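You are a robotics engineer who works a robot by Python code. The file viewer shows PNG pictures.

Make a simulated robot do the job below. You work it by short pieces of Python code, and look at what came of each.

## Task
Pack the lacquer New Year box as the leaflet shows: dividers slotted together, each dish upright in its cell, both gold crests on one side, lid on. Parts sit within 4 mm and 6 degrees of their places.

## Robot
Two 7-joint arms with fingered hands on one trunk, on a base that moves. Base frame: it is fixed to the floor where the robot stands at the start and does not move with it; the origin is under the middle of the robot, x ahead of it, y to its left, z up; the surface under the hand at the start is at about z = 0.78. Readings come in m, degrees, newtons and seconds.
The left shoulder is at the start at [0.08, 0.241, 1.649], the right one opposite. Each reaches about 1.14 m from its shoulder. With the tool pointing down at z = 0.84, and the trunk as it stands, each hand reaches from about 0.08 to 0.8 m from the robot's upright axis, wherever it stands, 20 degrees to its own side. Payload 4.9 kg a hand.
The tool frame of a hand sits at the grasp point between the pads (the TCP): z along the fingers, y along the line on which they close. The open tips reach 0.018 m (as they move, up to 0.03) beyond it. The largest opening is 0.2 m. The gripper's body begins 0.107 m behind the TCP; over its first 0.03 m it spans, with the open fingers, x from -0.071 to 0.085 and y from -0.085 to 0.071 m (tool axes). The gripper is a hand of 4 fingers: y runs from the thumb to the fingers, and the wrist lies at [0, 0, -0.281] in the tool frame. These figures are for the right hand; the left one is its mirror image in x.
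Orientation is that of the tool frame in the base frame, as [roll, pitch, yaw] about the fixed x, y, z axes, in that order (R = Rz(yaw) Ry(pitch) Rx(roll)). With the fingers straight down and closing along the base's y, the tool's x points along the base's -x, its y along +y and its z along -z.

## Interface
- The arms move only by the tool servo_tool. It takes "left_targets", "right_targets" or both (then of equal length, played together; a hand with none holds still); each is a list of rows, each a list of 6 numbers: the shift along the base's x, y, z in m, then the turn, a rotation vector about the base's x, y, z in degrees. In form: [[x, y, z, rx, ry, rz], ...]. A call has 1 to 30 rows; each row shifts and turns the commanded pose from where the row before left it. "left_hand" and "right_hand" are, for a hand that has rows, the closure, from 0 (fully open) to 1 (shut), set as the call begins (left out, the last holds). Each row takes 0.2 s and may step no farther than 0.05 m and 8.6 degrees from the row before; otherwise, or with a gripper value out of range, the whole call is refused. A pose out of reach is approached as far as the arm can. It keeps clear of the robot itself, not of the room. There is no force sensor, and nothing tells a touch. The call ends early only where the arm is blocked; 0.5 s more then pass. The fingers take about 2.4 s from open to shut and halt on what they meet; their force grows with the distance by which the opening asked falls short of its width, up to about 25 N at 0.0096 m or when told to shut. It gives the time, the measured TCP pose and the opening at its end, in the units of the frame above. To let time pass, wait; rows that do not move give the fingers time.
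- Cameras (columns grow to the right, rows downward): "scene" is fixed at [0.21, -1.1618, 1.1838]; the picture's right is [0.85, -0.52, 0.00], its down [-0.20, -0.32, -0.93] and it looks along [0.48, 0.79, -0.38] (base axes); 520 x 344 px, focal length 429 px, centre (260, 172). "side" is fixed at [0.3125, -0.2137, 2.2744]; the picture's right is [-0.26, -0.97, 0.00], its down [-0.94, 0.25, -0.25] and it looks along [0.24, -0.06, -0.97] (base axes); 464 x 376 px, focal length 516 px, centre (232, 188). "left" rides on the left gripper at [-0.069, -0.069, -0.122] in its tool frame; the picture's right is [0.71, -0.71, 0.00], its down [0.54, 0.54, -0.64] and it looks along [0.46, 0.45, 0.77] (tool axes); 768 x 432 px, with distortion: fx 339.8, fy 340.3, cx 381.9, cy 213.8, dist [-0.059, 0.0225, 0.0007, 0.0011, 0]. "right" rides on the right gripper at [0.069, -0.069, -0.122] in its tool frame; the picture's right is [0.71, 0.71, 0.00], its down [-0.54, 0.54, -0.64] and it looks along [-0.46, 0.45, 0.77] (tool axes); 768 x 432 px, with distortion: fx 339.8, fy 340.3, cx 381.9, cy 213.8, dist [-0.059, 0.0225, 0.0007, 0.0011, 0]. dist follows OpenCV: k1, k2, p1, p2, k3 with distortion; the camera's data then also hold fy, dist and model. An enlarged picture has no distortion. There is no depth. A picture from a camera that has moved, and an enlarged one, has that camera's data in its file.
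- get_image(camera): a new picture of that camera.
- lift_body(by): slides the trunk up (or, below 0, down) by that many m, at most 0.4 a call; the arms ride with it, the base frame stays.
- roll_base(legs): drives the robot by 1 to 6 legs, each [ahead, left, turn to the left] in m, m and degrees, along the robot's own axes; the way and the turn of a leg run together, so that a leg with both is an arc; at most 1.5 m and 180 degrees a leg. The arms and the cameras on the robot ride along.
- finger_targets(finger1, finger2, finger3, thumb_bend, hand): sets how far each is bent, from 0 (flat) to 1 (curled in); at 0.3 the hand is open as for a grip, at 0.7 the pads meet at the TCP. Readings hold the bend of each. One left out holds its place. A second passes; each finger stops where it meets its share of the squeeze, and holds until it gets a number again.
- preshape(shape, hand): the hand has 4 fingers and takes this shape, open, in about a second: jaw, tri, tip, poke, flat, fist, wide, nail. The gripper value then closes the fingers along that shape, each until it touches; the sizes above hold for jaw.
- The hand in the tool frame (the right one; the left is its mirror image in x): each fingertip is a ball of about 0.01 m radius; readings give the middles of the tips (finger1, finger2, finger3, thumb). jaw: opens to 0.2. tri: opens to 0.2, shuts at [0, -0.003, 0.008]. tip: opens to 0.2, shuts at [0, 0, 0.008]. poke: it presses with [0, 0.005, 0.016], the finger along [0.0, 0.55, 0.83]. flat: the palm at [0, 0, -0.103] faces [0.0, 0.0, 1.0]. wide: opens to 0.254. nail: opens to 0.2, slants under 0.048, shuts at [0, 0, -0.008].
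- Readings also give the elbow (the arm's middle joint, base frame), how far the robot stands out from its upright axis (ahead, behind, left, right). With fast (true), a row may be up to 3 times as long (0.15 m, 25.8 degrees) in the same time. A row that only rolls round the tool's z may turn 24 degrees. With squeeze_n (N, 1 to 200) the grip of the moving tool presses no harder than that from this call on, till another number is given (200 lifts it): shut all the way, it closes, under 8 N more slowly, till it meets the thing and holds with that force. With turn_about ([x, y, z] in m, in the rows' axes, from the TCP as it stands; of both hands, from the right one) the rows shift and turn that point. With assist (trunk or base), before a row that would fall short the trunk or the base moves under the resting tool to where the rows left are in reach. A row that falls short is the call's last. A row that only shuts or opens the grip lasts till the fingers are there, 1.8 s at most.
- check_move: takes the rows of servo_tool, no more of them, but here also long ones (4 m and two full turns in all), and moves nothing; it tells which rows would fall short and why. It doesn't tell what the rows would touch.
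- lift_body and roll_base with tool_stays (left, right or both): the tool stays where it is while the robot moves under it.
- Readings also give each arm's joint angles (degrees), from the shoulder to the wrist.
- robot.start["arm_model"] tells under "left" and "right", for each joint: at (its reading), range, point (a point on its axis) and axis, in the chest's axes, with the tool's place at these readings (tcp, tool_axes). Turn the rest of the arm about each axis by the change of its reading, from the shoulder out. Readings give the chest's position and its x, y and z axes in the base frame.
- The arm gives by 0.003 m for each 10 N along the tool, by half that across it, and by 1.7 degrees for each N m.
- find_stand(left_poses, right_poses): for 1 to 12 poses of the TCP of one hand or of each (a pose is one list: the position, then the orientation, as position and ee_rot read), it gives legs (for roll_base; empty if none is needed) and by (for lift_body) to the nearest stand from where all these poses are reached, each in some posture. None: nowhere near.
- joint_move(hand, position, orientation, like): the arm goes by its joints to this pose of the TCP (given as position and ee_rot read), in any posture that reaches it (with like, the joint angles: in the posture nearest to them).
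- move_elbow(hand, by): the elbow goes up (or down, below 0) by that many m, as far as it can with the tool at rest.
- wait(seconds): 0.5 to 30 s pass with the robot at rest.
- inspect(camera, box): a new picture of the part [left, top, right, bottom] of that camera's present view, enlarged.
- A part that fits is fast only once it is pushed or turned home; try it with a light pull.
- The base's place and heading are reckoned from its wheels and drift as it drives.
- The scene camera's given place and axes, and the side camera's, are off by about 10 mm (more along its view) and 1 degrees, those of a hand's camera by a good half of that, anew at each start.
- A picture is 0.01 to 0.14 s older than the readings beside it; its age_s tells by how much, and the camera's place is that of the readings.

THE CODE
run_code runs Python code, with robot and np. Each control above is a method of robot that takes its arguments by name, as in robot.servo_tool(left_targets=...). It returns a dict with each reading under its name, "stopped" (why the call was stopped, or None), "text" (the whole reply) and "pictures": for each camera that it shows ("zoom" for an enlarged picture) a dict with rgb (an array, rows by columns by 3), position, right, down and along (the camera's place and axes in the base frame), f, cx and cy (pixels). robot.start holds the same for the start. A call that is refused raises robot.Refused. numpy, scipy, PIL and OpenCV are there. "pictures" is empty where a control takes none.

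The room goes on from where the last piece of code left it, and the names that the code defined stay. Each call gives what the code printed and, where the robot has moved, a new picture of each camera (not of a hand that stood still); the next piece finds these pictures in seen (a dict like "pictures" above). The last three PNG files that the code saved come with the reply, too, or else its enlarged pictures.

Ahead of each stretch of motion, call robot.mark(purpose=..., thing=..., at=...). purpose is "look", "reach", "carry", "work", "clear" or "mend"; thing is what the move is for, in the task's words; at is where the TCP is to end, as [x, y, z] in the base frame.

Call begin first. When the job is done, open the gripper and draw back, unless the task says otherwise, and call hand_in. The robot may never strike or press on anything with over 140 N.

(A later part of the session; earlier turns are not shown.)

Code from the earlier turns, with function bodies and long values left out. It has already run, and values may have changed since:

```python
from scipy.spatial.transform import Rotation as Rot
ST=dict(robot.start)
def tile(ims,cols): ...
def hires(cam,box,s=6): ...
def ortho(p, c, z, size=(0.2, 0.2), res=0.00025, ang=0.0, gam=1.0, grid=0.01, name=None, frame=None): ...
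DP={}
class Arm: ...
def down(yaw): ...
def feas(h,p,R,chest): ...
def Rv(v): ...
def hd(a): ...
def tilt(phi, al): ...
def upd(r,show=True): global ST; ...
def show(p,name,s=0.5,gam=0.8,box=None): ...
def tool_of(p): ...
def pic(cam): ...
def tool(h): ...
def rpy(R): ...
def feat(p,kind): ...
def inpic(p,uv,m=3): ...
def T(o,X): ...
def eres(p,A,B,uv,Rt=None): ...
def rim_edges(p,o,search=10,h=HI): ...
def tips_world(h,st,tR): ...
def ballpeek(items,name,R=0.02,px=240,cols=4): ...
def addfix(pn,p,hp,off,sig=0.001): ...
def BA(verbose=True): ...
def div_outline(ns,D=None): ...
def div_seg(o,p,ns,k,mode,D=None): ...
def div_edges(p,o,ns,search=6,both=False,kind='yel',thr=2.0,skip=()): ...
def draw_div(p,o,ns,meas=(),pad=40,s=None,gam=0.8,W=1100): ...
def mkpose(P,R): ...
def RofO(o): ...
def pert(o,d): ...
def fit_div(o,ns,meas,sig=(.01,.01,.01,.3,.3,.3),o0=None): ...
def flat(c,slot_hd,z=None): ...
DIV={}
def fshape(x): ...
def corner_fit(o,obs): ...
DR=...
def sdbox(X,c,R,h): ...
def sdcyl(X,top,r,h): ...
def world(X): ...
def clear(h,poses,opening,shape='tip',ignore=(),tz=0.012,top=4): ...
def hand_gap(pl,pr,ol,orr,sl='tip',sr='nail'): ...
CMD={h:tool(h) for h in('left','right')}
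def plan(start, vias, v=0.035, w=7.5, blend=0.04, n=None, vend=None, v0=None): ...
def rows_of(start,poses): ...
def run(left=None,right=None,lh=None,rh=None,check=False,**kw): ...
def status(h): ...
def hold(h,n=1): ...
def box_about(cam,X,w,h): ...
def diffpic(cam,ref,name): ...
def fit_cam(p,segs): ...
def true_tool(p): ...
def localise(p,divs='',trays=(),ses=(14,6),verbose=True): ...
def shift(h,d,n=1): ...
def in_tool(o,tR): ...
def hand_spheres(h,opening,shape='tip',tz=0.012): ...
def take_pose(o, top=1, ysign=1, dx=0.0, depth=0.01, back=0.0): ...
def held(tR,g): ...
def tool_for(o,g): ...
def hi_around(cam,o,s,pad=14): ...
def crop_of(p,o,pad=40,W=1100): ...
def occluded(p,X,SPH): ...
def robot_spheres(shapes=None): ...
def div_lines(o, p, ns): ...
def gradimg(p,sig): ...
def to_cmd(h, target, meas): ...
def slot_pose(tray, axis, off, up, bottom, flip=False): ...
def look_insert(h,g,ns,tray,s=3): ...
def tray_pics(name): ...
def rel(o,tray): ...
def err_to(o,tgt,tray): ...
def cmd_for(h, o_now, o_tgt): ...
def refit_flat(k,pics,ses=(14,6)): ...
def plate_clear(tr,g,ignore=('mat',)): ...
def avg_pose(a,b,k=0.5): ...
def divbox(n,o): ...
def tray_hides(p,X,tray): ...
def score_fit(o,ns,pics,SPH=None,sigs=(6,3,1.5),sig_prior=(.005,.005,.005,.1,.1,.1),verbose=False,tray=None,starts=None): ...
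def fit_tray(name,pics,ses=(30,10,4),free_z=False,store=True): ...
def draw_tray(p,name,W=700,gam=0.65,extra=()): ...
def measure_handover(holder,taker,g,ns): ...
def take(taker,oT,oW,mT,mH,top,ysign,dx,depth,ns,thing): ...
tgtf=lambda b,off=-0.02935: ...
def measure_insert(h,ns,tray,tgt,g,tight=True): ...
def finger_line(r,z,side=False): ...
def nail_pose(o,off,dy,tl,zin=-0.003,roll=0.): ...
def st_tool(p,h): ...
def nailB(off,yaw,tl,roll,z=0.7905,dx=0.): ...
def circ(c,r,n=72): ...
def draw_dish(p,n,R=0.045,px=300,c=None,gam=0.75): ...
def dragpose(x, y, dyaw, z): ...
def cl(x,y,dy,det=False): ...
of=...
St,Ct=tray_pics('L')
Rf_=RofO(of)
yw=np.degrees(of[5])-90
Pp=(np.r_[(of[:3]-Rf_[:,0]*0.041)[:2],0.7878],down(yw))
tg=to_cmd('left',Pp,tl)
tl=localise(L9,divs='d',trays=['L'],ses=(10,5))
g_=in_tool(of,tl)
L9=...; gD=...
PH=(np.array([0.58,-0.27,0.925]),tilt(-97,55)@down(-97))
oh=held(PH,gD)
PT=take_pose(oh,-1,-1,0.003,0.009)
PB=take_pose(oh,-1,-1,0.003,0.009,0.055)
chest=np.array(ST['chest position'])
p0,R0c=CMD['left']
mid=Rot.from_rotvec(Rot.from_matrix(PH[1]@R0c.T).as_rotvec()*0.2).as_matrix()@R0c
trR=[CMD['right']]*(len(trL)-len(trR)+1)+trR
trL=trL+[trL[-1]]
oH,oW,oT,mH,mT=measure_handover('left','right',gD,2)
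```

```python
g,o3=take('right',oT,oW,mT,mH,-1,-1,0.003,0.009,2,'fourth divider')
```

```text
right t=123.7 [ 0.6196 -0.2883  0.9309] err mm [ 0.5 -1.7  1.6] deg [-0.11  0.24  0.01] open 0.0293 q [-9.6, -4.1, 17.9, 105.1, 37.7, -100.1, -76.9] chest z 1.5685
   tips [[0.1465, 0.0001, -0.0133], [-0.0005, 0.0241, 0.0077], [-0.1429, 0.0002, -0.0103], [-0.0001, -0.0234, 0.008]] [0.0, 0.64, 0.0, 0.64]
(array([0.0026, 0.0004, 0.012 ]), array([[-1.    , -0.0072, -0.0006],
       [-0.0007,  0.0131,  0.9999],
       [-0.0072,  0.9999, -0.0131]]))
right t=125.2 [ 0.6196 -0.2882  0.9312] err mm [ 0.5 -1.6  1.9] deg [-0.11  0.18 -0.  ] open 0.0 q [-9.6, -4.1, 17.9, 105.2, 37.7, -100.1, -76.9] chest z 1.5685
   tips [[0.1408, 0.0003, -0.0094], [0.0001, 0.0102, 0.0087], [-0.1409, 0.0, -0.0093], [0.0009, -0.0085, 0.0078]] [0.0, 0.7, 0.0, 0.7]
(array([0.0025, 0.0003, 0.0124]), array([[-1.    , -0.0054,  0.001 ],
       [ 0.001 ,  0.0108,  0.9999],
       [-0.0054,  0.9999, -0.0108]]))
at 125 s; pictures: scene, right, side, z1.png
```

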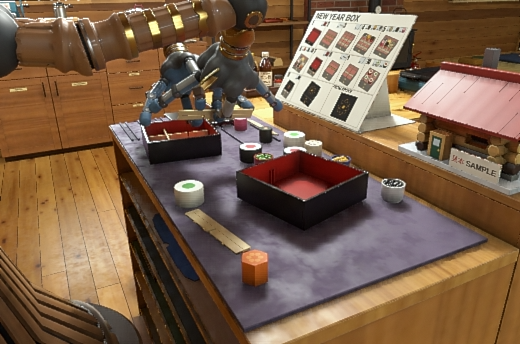

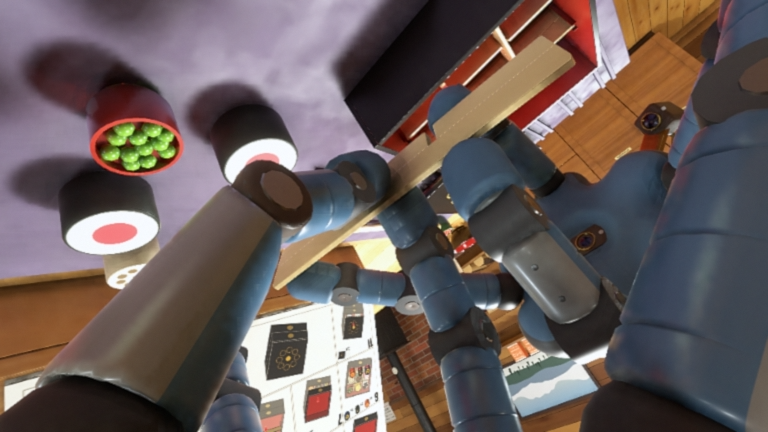

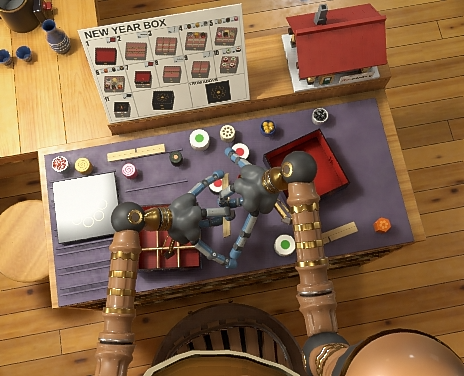

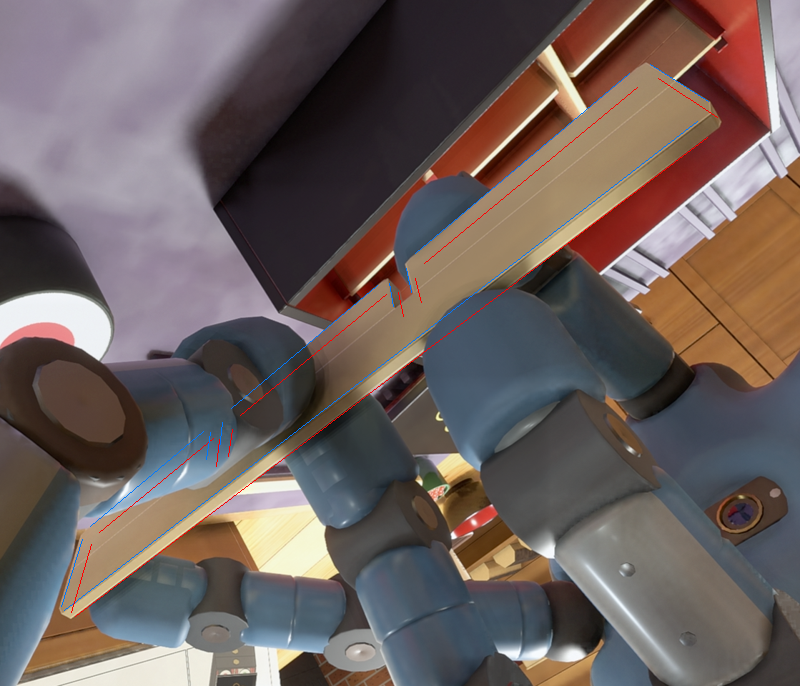

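```python
gR=g
divbox('in4',slot_pose('L','y',0.02935,False,-0.053))
CELL={'peas':(-1,-1),'yellow':(0,-1),'beans':(1,-1),'lotus':(-1,0),'roe':(0,0),'pink':(1,0),'carrot':(-1,1),'kelp':(0,1),'chest':(1,1)}
HAND={'peas':'right','yellow':'left','beans':'right','lotus':'right','roe':'left','pink':'left','carrot':'right','kelp':'left','chest':'right'}
def finger_line(r,z,side=False):
    if side: return [(0.055,-0.107,.0135),(0.055+(r-.055)*.52,-0.107+(z+.107)*.48,.0145),(0.055+(r-.055)*.84,-0.107+(z+.107)*.8,.0125),(r,z,.0115)]
    rm=np.interp(r,[.01,.03,.11],[.052,.067,.094]); k=np.interp(r,[.01,.03,.11],[.013,.0115,-.003])
    return [(0.055,-0.107,.0135),(rm,z-0.054,.0145),(r+k,z-0.023,.012),(r,z,.0105)]
def grip_pose(top,yaw,lean=0.,delta=0.,depth=0.003,roll=0.):
    # top: centre of the dish's top; pinch axis at heading yaw, shifted by delta toward yaw+90; lean: tool z swings toward yaw+90
    R=tilt(yaw+90,lean)@tilt(yaw,roll)@down(yaw); c=np.array(top)-[0,0,depth]+hd(yaw+90)*delta
    return c-R[:,2]*0.008,R
def pick_scan(n,lean,delta,yaws,op=None,ign=()):
    h=HAND.get(n,'right'); op=op or 2*DR[n]+0.012; out=[]
    for y in yaws:
        P=grip_pose(DP[n],y,lean,delta); c=clear(h,[(P[0]+[0,0,z],P[1]) for z in(0,0.02,0.04,0.07)],op,'tip',ignore=(n,)+tuple(ign),tz=0.008,top=1)[0]
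        out.append((y,float(c[1]),c[0]))
    return out
order=list(CELL)
for i,n in enumerate(order):
    print(n,' '.join('%d:%d%s'%(y,v,o[:3]) for y,v,o in pick_scan(n,0,0,range(-90,91,10),ign=order[:i])))
```

```text
peas -90:1R1 -80:4R1 -70:7U -60:9U -50:-4U -40:-9U -30:4U -20:9R2 -10:7R2 0:7R2 10:0L 20:-1U 30:-5U 40:13U 50:9che 60:5R1 70:1R1 80:0R1 90:1R1
yellow -90:0roe -80:4roe -70:10roe -60:6lid -50:3lid -40:1lid -30:1lid -20:1lid -10:1lid 0:1lid 10:1lid 20:1lid 30:1lid 40:-14led 50:0lea 60:-2roe 70:-4roe 80:-3roe 90:0roe
beans -90:-33hou -80:-33hou -70:-32led -60:-32led -50:-32led -40:-22led -30:-9U -20:-9hou -10:-11hou 0:-11hou 10:-9hou 20:-6hou 30:-22led 40:-32led 50:-32led 60:-32led 70:-33hou 80:-33hou 90:-33hou
lotus -90:-32led -80:-32led -70:-32led -60:-32led -50:-32led -40:-20led -30:0led -20:0led -10:-2led 0:-2R2 10:-4R2 20:-4R2 30:-20led 40:-32led 50:-32led 60:-32led 70:-32led 80:-32led 90:-32led
roe -90:19lid -80:19lid -70:19lid -60:17lid -50:12lid -40:8lid -30:6lid -20:4lid -10:4lid 0:4lid 10:4lid 20:6lid 30:8lid 40:12lid 50:17lid 60:22mat 70:19lid 80:19lid 90:19lid
pink -90:-15led -80:-11led -70:-10L -60:-4L -50:10div -40:8div -30:7div -20:6div -10:3kel 0:0kel 10:1kel 20:7div 30:9div 40:11div 50:9led 60:-2led 70:-11led 80:-15led 90:-15led
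carrot -90:22mat -80:22mat -70:0U -60:-1U -50:9U -40:22mat -30:22mat -20:22mat -10:22mat 0:22mat 10:22mat 20:22mat 30:22mat 40:22mat 50:22mat 60:22mat 70:22mat 80:22mat 90:22mat
kelp -90:-28led -80:-25led -70:-16led -60:-3led -50:8R1 -40:8R1 -30:13R1 -20:21R2 -10:15R2 0:21R2 10:20div 20:16div 30:12div 40:10div 50:-3led 60:-16led 70:-25led 80:-28led 90:-28led
chest -90:-32led -80:-32led -70:-32led -60:-32led -50:-32led -40:-14led -30:-8U -20:-4U -10:1led 0:1led 10:3led 20:5R2 30:-14led 40:-32led 50:-32led 60:-32led 70:-32led 80:-32led 90:-32led
at 125 s; pictures: none, as the robot has not moved
```

```python
def tgtd(b): return slot_pose('L','y',0.02935,False,b)
PI=tool_for(tgtd(0.008),gR); print(PI[0],rpy(PI[1]),np.degrees(np.arctan2(PI[1][1,1],PI[1][0,1])))
p0,R0c=CMD['left']; PY=(np.array([0.845,0.105,0.94]),down(-70))
trL=plan(CMD['left'],[(p0-R0c[:,2]*0.10,R0c),PY],v=0.04,w=8,blend=0.03)
p1,R1c=CMD['right']
mid=Rot.from_rotvec(Rot.from_matrix(PI[1]@R1c.T).as_rotvec()*0.85).as_matrix()@R1c
trR=[CMD['right']]*5+plan(CMD['right'],[(PI[0]+[0,-0.01,0.03],mid),PI],v=0.035,w=8,blend=0.03)
N=max(len(trL),len(trR)); trL+= [trL[-1]]*(N-len(trL)); trR+=[trR[-1]]*(N-len(trR))
print(N,clear('left',trL,0.042,'nail'),clear('right',trR,0.0,'tipin'),plate_clear(trR,gR))
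print([float(hand_gap(a,b,0.042,0.0,'nail','tipin')[0]) for a,b in zip(trL,trR)])
print(clear('left',[PY],0.2,'tip'))
r=run(left=trL,right=trR,check=True)
```

```text
[ 0.6196 -0.1     0.8812] [-179.3829   -0.3101 -102.1135] 167.88986280239862
20 [('L', np.float64(34.7), 'f3', 0), ('in4', np.float64(58.2), 'f3', 0), ('in3', np.float64(71.2), 'f3', 0), ('in2', np.float64(74.2), 'f3', 0)] [('L', np.float64(36.0), 'f0', 19), ('in4', np.float64(36.4), 'f1', 19), ('in1', np.float64(42.2), 'f1', 19), ('in2', np.float64(44.8), 'f1', 19)] (np.float64(0.008), 'L', 19)
[19.7, 20.5, 33.3, 54.8, 70.1, 87.4, 105.0, 124.5, 127.5, 117.2, 116.1, 124.6, 104.6, 82.5, 64.0, 51.0, 49.0, 55.3, 60.8, 63.5]
[('leaflet', np.float64(90.0), 'f1', 0), ('ledge', np.float64(90.1), 'f1', 0), ('pink', np.float64(107.9), 'f1', 0), ('lid', np.float64(108.4), 'f3', 0)]
every row is in reach
left fingertips at the last pose, as now bent (base frame): [[0.731, 0.064, 0.937], [0.852, 0.085, 0.947], [0.959, 0.147, 0.935], [0.837, 0.125, 0.947]]
right fingertips at the last pose, as now bent (base frame): [[0.59, -0.239, 0.892], [0.61, -0.099, 0.875], [0.649, 0.037, 0.891], [0.628, -0.103, 0.875]]
at 125 s; pictures: scene, side
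```

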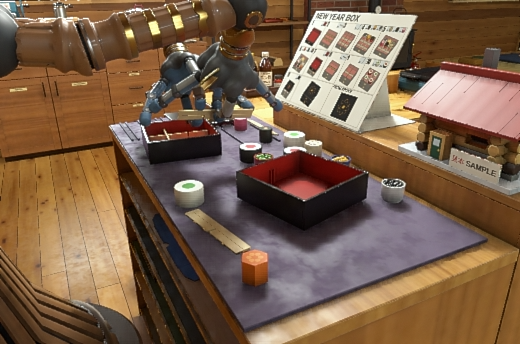

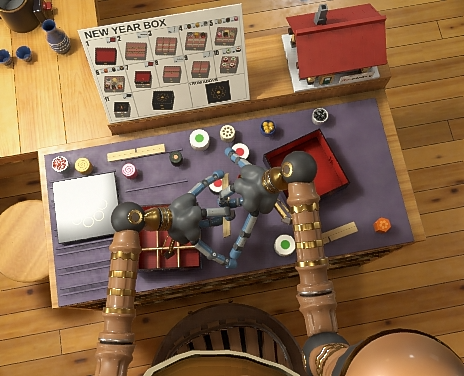

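```python
run(left=hold('left'),lh=0.79)
robot.mark(purpose='carry',thing='fourth divider',at=tool_for(tgtd(-0.0525),gR)[0].tolist())
run(left=trL,right=trR)
o,oA,oC,tl=measure_insert('right',2,'L',lambda:tgtd(0.008),gR,tight=False)
print(in_tool(oC,tl))
```

```text
left t=126.7 [ 0.5799 -0.2692  0.9253] err mm [-0.1  0.8  0.3] deg [ 0.12  0.27 -0.09] open 0.0413 q [-6.5, -0.8, -11.8, 91.9, 54.1, -81.6, -82.6] chest z 1.5685
   tips [[-0.1446, -0.0005, -0.0127], [0.0, 0.0297, -0.0082], [0.1451, 0.0007, -0.0129], [-0.0008, -0.0296, -0.008]] [0.0, 0.67, 0.0, 0.57]
left t=131.9 [0.8453 0.1041 0.9402] err mm [ 0.3 -0.9  0.2] deg [-0.27 -0.13 -0.09] open 0.0416 q [6.6, 28.1, -9.9, 72.1, 4.9, -99.5, -67.1] chest z 1.5682
   tips [[-0.1449, -0.0001, -0.0109], [0.0003, 0.0308, -0.0081], [0.1463, -0.0005, -0.0129], [-0.0008, -0.0296, -0.008]] [0.0, 0.67, 0.0, 0.57]
right t=131.9 [ 0.6208 -0.101   0.8841] err mm [ 1.2 -1.   2.9] deg [-0.05  0.05 -0.2 ] open 0.0 q [-27.4, 8.0, -6.3, 92.6, 0.1, -100.1, -134.0] chest z 1.5682
   tips [[0.1151, 0.0, 0.0056], [0.0009, 0.0087, 0.0077], [-0.1152, 0.0005, 0.0067], [-0.0001, -0.0072, 0.0068]] [0.27, 0.7, 0.26, 0.7]
tray L [ 0.5902 -0.0963  0.8457] moved mm [ 0.01  0.1  -0.01] deg -0.07 [('si+x', 0.8), ('si-y', 0.5), ('si-x', 0.3), ('si+y', 0.2), ('sc+x', 0.4), ('sc-y', 0.6), ('sc-x', 0.5), ('sc+y', 0.5)]
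dl [-2.6  0.8 -1. ] [-0.05 -0.15  0.  ] n 4 res 0.14 0.3
rigid (array([-0.91, -0.62,  1.72]), array([-0.08, -0.11, -0.14]))
hand (array([-1.01, -0.71,  2.3 ]), array([ 0.14, -1.09,  0.16]))
all (array([-0.9 , -0.65,  2.5 ]), array([ 0.06, -1.25,  0.2 ]))
(array([0.0025, 0.0003, 0.0116]), array([[-0.9999, -0.008 ,  0.0067],
       [ 0.0068, -0.009 ,  0.9999],
       [-0.0079,  0.9999,  0.0091]]))
at 132 s; pictures: scene, right, left, side, z1.png, z2.png
```

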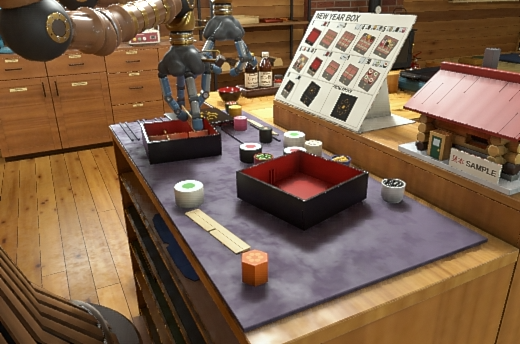

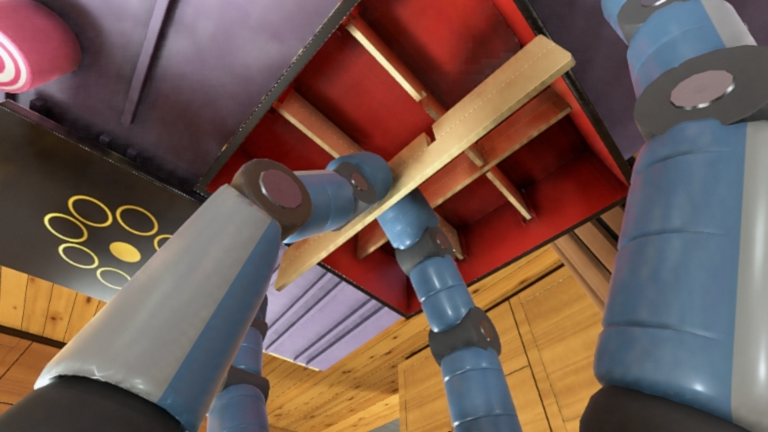

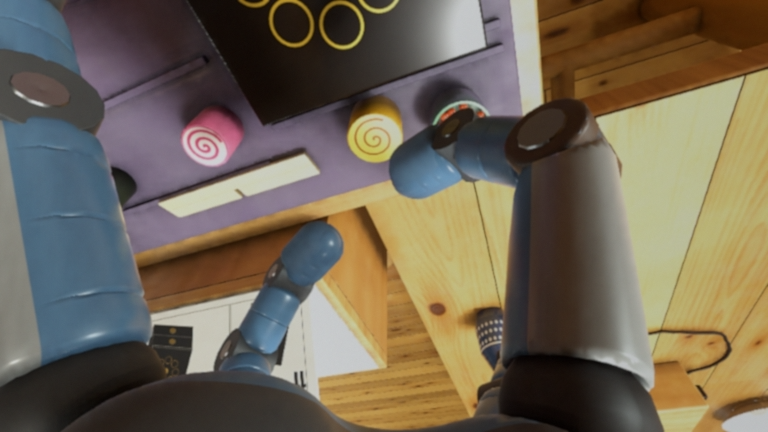

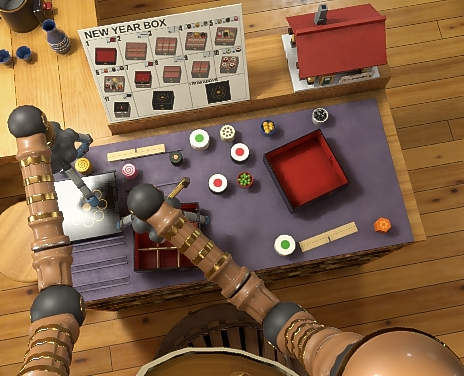

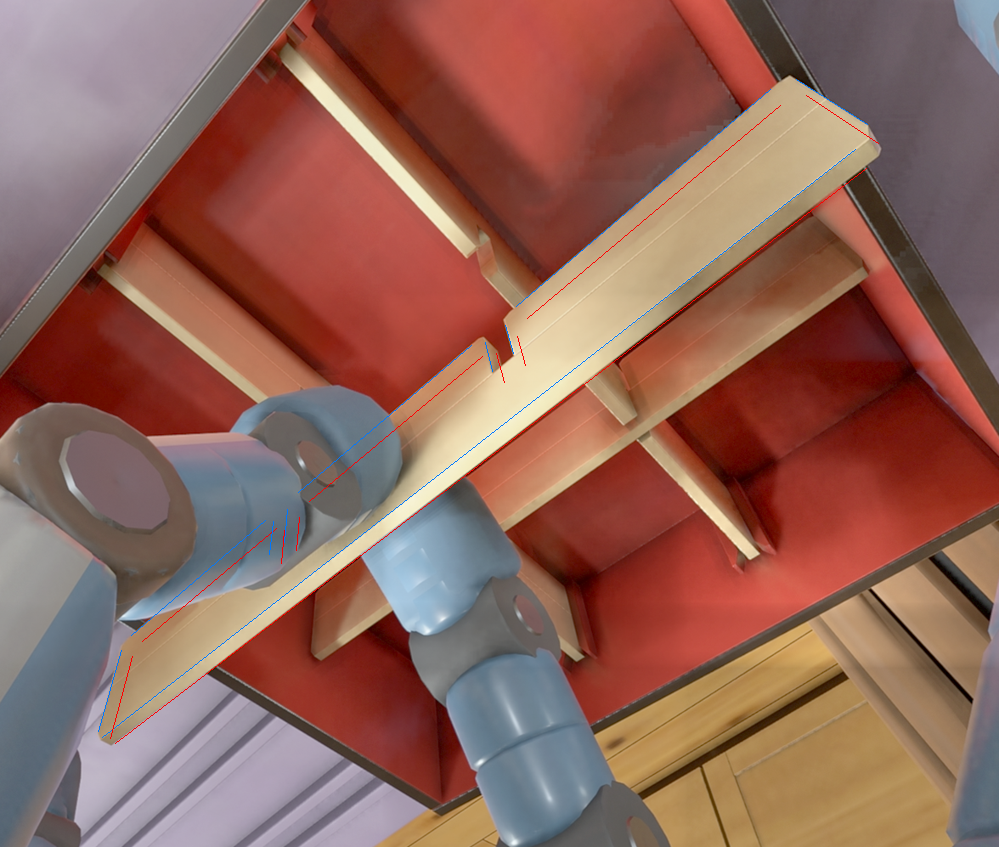

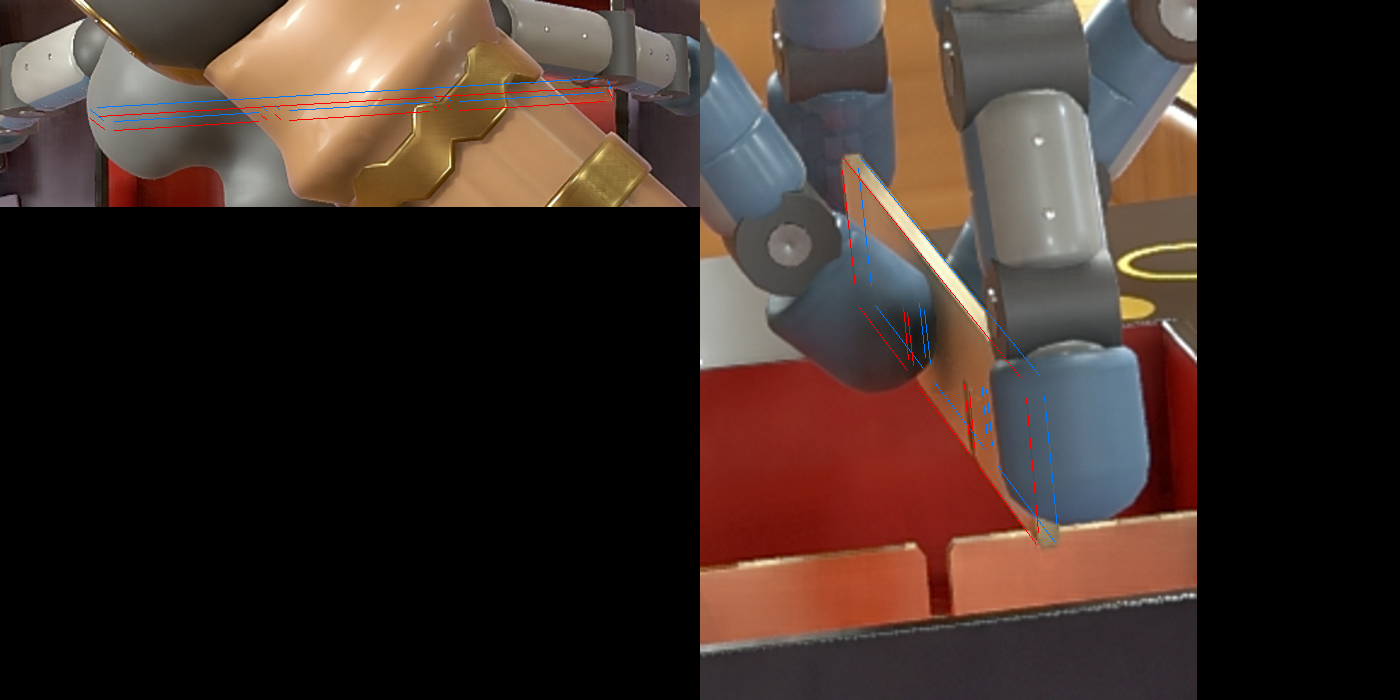

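```python
upd(robot.finger_targets(finger1=0.0,finger3=0.0,hand='right')); status('right')
oN=avg_pose(o,oC,0.6); oN[:3]=oC[:3]; gR=in_tool(oN,tl)
c1=cmd_for('right',oN,tgtd(0.004)); c2=cmd_for('right',oN,tgtd(-0.017))
run(right=plan(CMD['right'],[c1,c2],v=0.008,w=2,blend=0.002,vend=0.002))
o,oA,oC,tl=measure_insert('right',2,'L',lambda:tgtd(-0.017),gR,tight=True)
```

```text
right t=132.9 [ 0.6208 -0.1009  0.884 ] err mm [ 1.2 -0.9  2.8] deg [-0.06  0.06 -0.19] open 0.1242 q [-27.4, 8.0, -6.3, 92.6, 0.1, -100.1, -134.0] chest z 1.5682
   tips [[0.1379, -0.0002, -0.0086], [0.0009, 0.0087, 0.0077], [-0.1351, 0.0005, -0.007], [-0.0001, -0.0072, 0.0068]] [0.11, 0.7, 0.12, 0.7]
right t=134.1 [ 0.6204 -0.0994  0.8562] err mm [-0.3  0.2  2.5] deg [ 0.1   0.11 -0.13] open 0.1245 q [-27.1, 8.3, -6.3, 88.4, 0.9, -96.7, -134.3] chest z 1.5682
   tips [[0.139, 0.0001, -0.0096], [0.0009, 0.0087, 0.0077], [-0.1391, -0.0001, -0.0085], [-0.0001, -0.0072, 0.0068]] [0.1, 0.7, 0.1, 0.7]
tray L [ 0.5902 -0.0963  0.8457] moved mm [-0.03  0.01 -0.02] deg 0.07 [('si+x', 1.5), ('si-x', 0.2), ('si+y', 0.3), ('sc+x', 0.1), ('sc-y', 0.7), ('sc-x', 0.9), ('sc+y', 0.6)]
dl [-1.3 -0.1 -0.9] [-0.06 -0.09  0.08] n 4 res 0.08 0.2
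rigid (array([-0.48,  0.02, -0.3 ]), array([0.12, 0.14, 0.08]))
hand (array([-0.44,  0.11, -0.16]), array([0.37, 0.01, 0.09]))
all (array([-0.41,  0.07, -0.15]), array([ 0.37, -0.17,  0.08]))
at 134 s; pictures: scene, right, side, z1.png, z2.png
```

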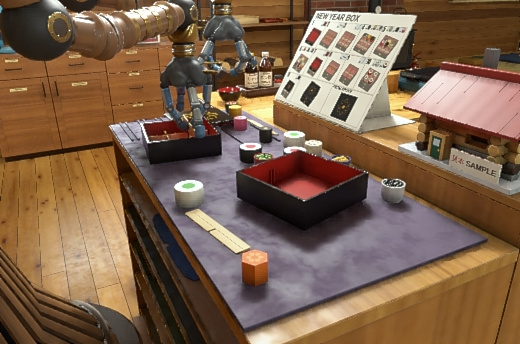

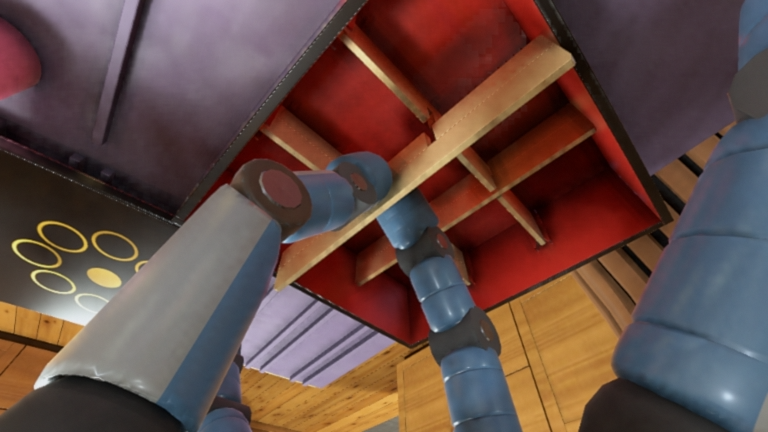

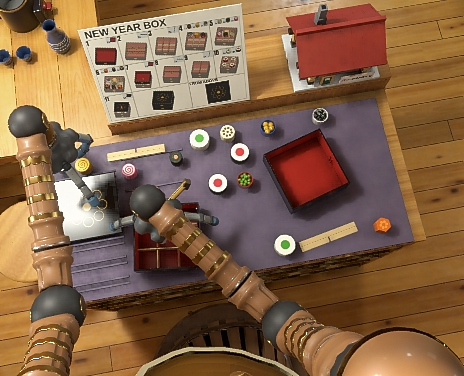

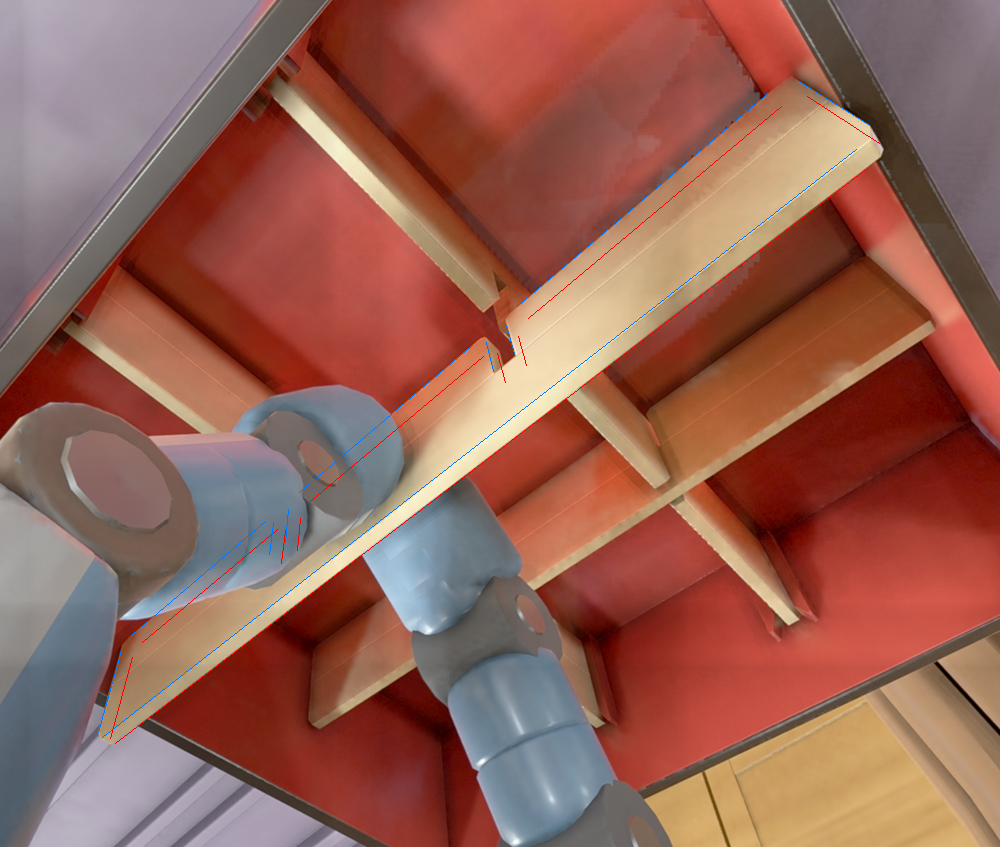

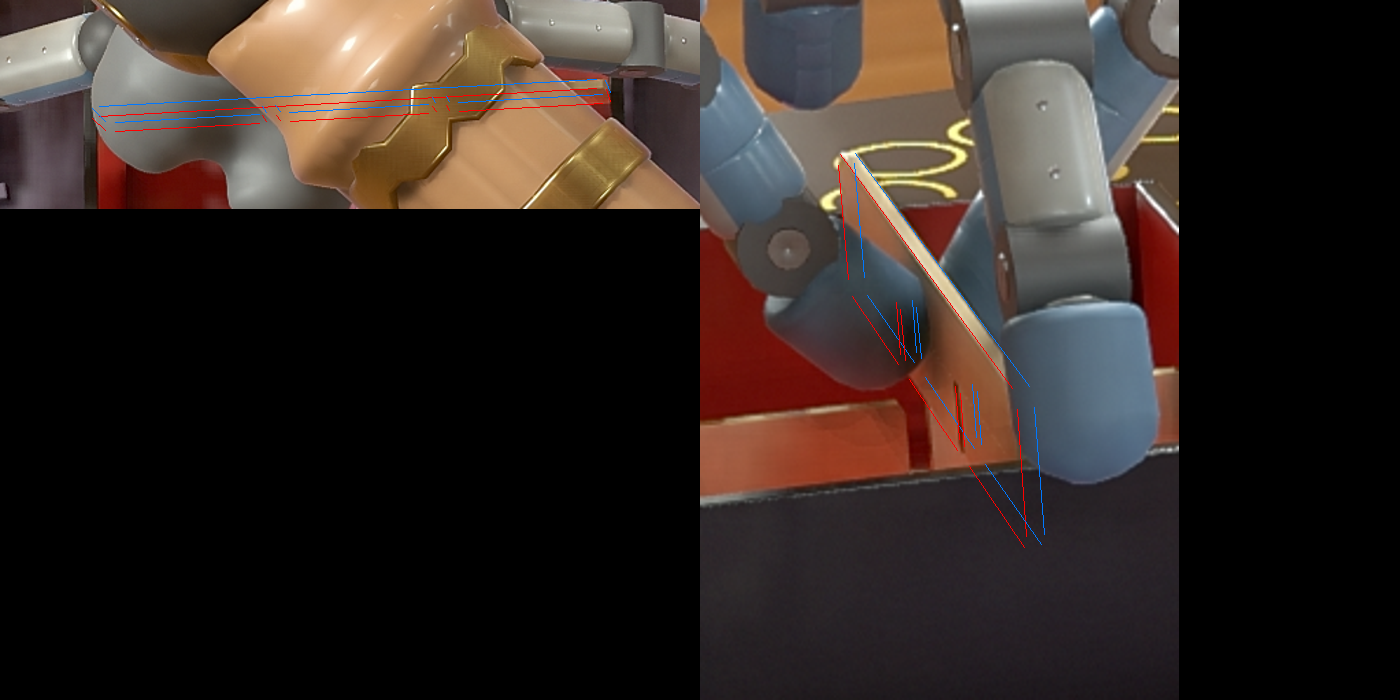

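```python
oN=avg_pose(o,oC,0.5); oN[:3]=oC[:3]
c1=cmd_for('right',oN,tgtd(-0.021)); c2=cmd_for('right',oN,tgtd(-0.0527))
run(right=plan(CMD['right'],[c1,c2],v=0.008,w=2,blend=0.002,vend=0.002))
o,oA,oC,tl=measure_insert('right',2,'L',lambda:tgtd(-0.053),gR,tight=True)
```

```text
right t=135.3 [ 0.6207 -0.1004  0.8208] err mm [-0.4 -0.7  2.7] deg [0.3  0.06 0.01] open 0.1245 q [-26.9, 8.4, -6.5, 83.2, 0.9, -91.8, -134.3] chest z 1.5683
   tips [[0.139, 0.0001, -0.0096], [0.0009, 0.0087, 0.0077], [-0.1391, -0.0001, -0.0085], [-0.0001, -0.0072, 0.0068]] [0.1, 0.7, 0.1, 0.7]
tray L [ 0.5902 -0.0968  0.8457] moved mm [-0.03 -0.58  0.  ] deg -0.15 [('si+x', 0.5), ('si-x', 0.4), ('si+y', 0.1), ('sc+x', 0.1), ('sc-y', 0.6), ('sc-x', 0.4), ('sc+y', 0.3)]
dl [-1.2 -0.1 -1.3] [ 0.   -0.02 -0.07] n 4 res 0.16 0.5
rigid (array([-0.11,  0.1 ,  0.19]), array([0.13, 0.23, 0.14]))
hand (array([-0.43,  0.06, -0.02]), array([-0.13,  0.45,  0.2 ]))
all (array([-0.24,  0.05,  0.35]), array([-0.04,  0.48,  0.17]))
at 135 s; pictures: scene, right, side, z1.png, z2.png
```

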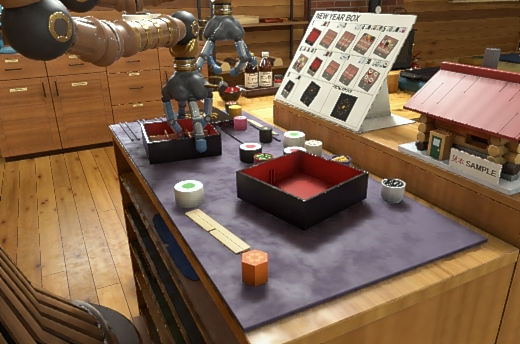

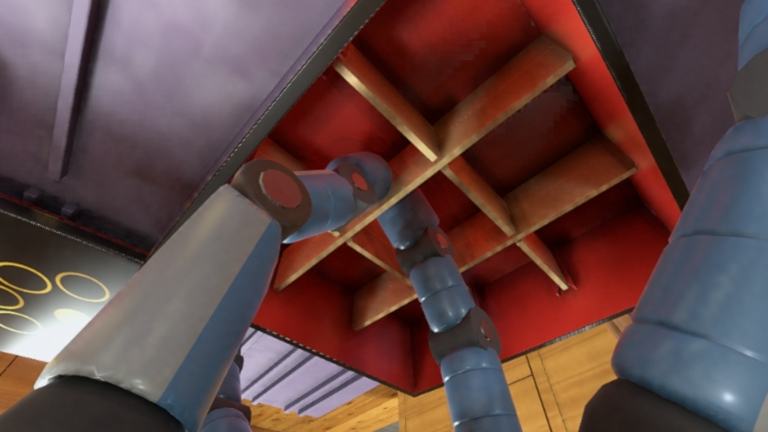

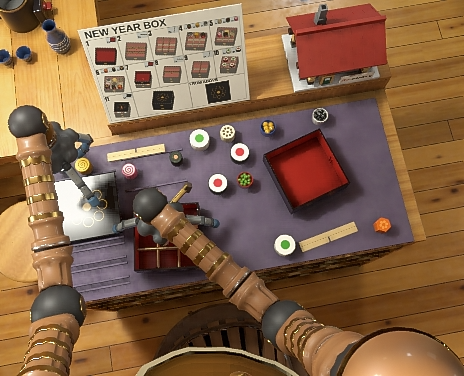

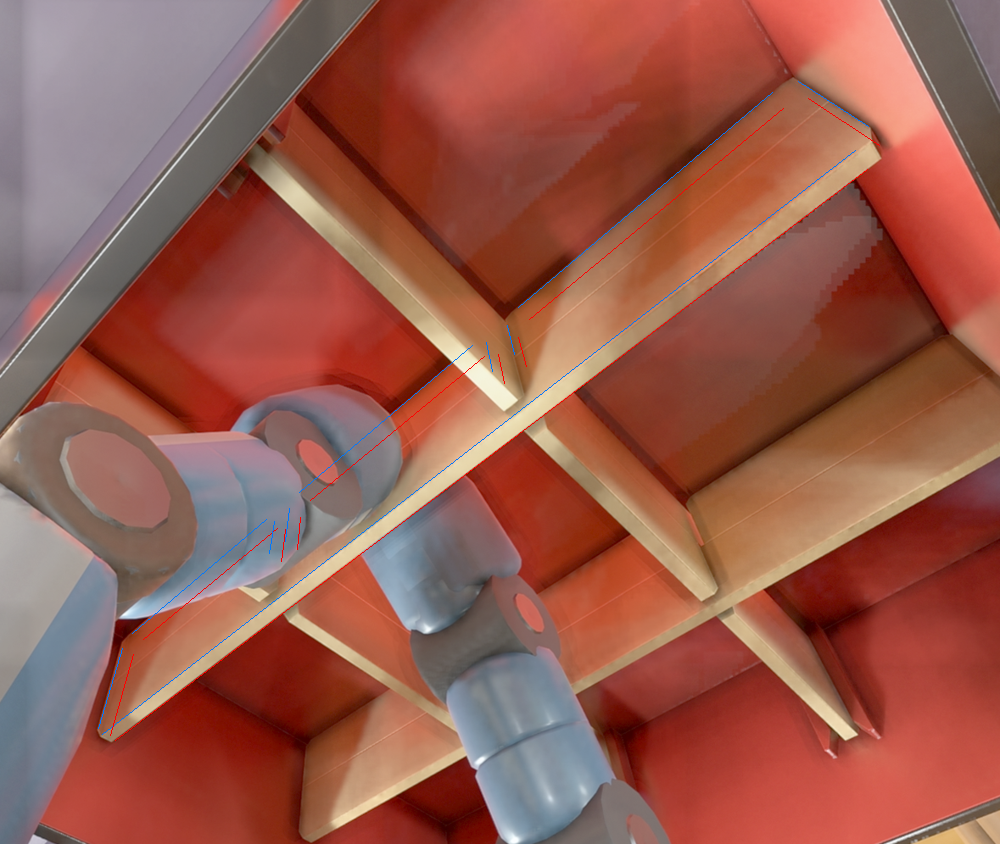

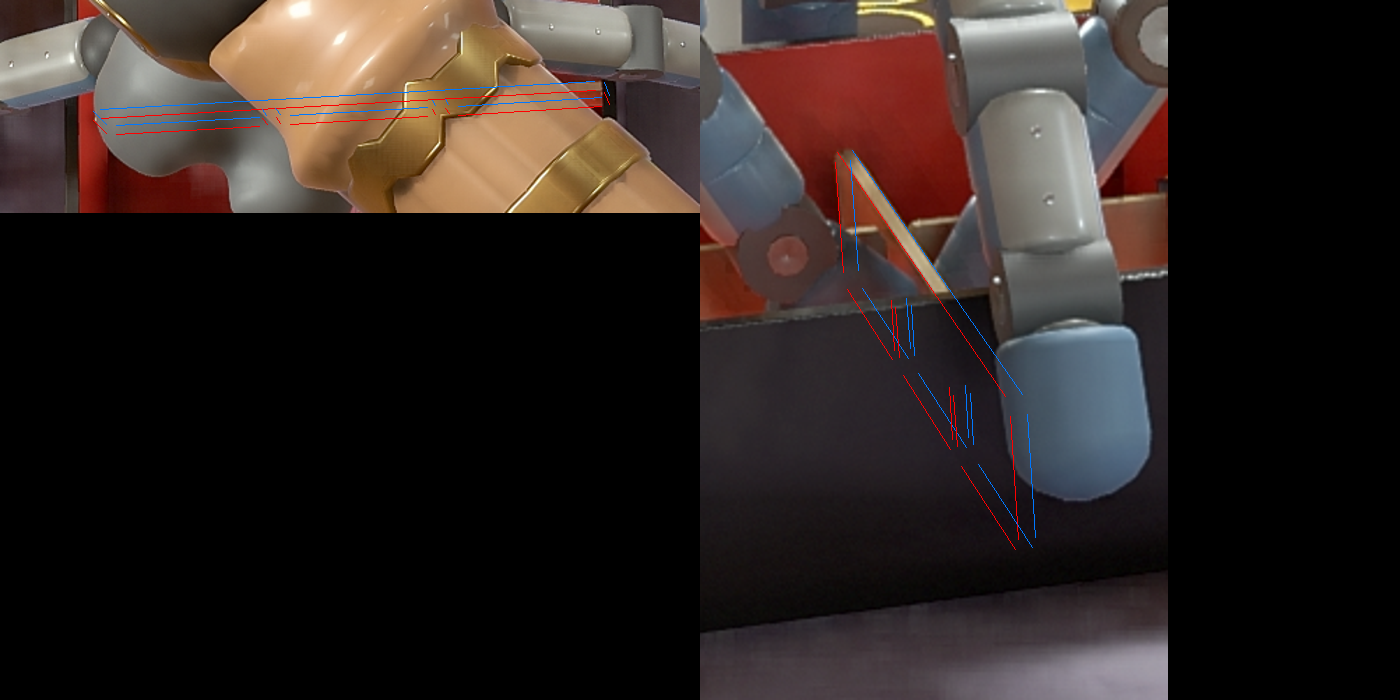

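```python
robot.mark(purpose='clear',thing='fourth divider',at=(CMD['right'][0]+[0,0,0.08]).tolist())
run(right=hold('right'),rh=0.89)
St,Ct=tray_pics('L'); fit_tray('L',[St,Ct])
def set_div():
    for i,(a,o_,u) in enumerate([('x',.02935,True),('x',-.02935,True),('y',-.02935,False),('y',.02935,False)]): divbox('in%d'%(i+1),slot_pose('L',a,o_,u,-0.053))
set_div()
Cx=hires('scene',box_about('scene',CMD['right'][0]+[0,0,0.03],70,70),6); t_,R_=tool('right')
ortho(Cx,None,None,(0.16,0.12),0.0002,gam=0.7,grid=0.01,frame=(t_-R_[:,2]*0.04,-R_[:,1],-R_[:,2]),name='z1.png')
Lf=hires('side',[92,55,169,117],6); show(Lf,'z2.png',2.2,0.9)
```

```text
right t=136.8 [ 0.6195 -0.0998  0.8196] err mm [-1.6 -0.1  1.5] deg [ 0.41 -0.08  0.01] open 0.0217 q [-26.9, 8.3, -6.5, 83.3, 0.8, -91.7, -134.3] chest z 1.5682
   tips [[0.1462, -0.0003, -0.0127], [0.0002, 0.0205, 0.0078], [-0.1433, 0.0004, -0.0117], [0.0, -0.0215, 0.008]] [0.0, 0.65, 0.0, 0.66]
tray L [ 0.5911 -0.0971  0.8457] moved mm [ 0.9 -0.3  0. ] deg -0.0 [('si+x', 0.7), ('si-y', 0.7), ('si-x', 0.5), ('si+y', 0.3), ('sc+x', 0.5), ('sc-y', 0.7), ('sc-x', 0.6), ('sc+y', 0.2)]
at 137 s; pictures: scene, right, side, z1.png, z2.png
```

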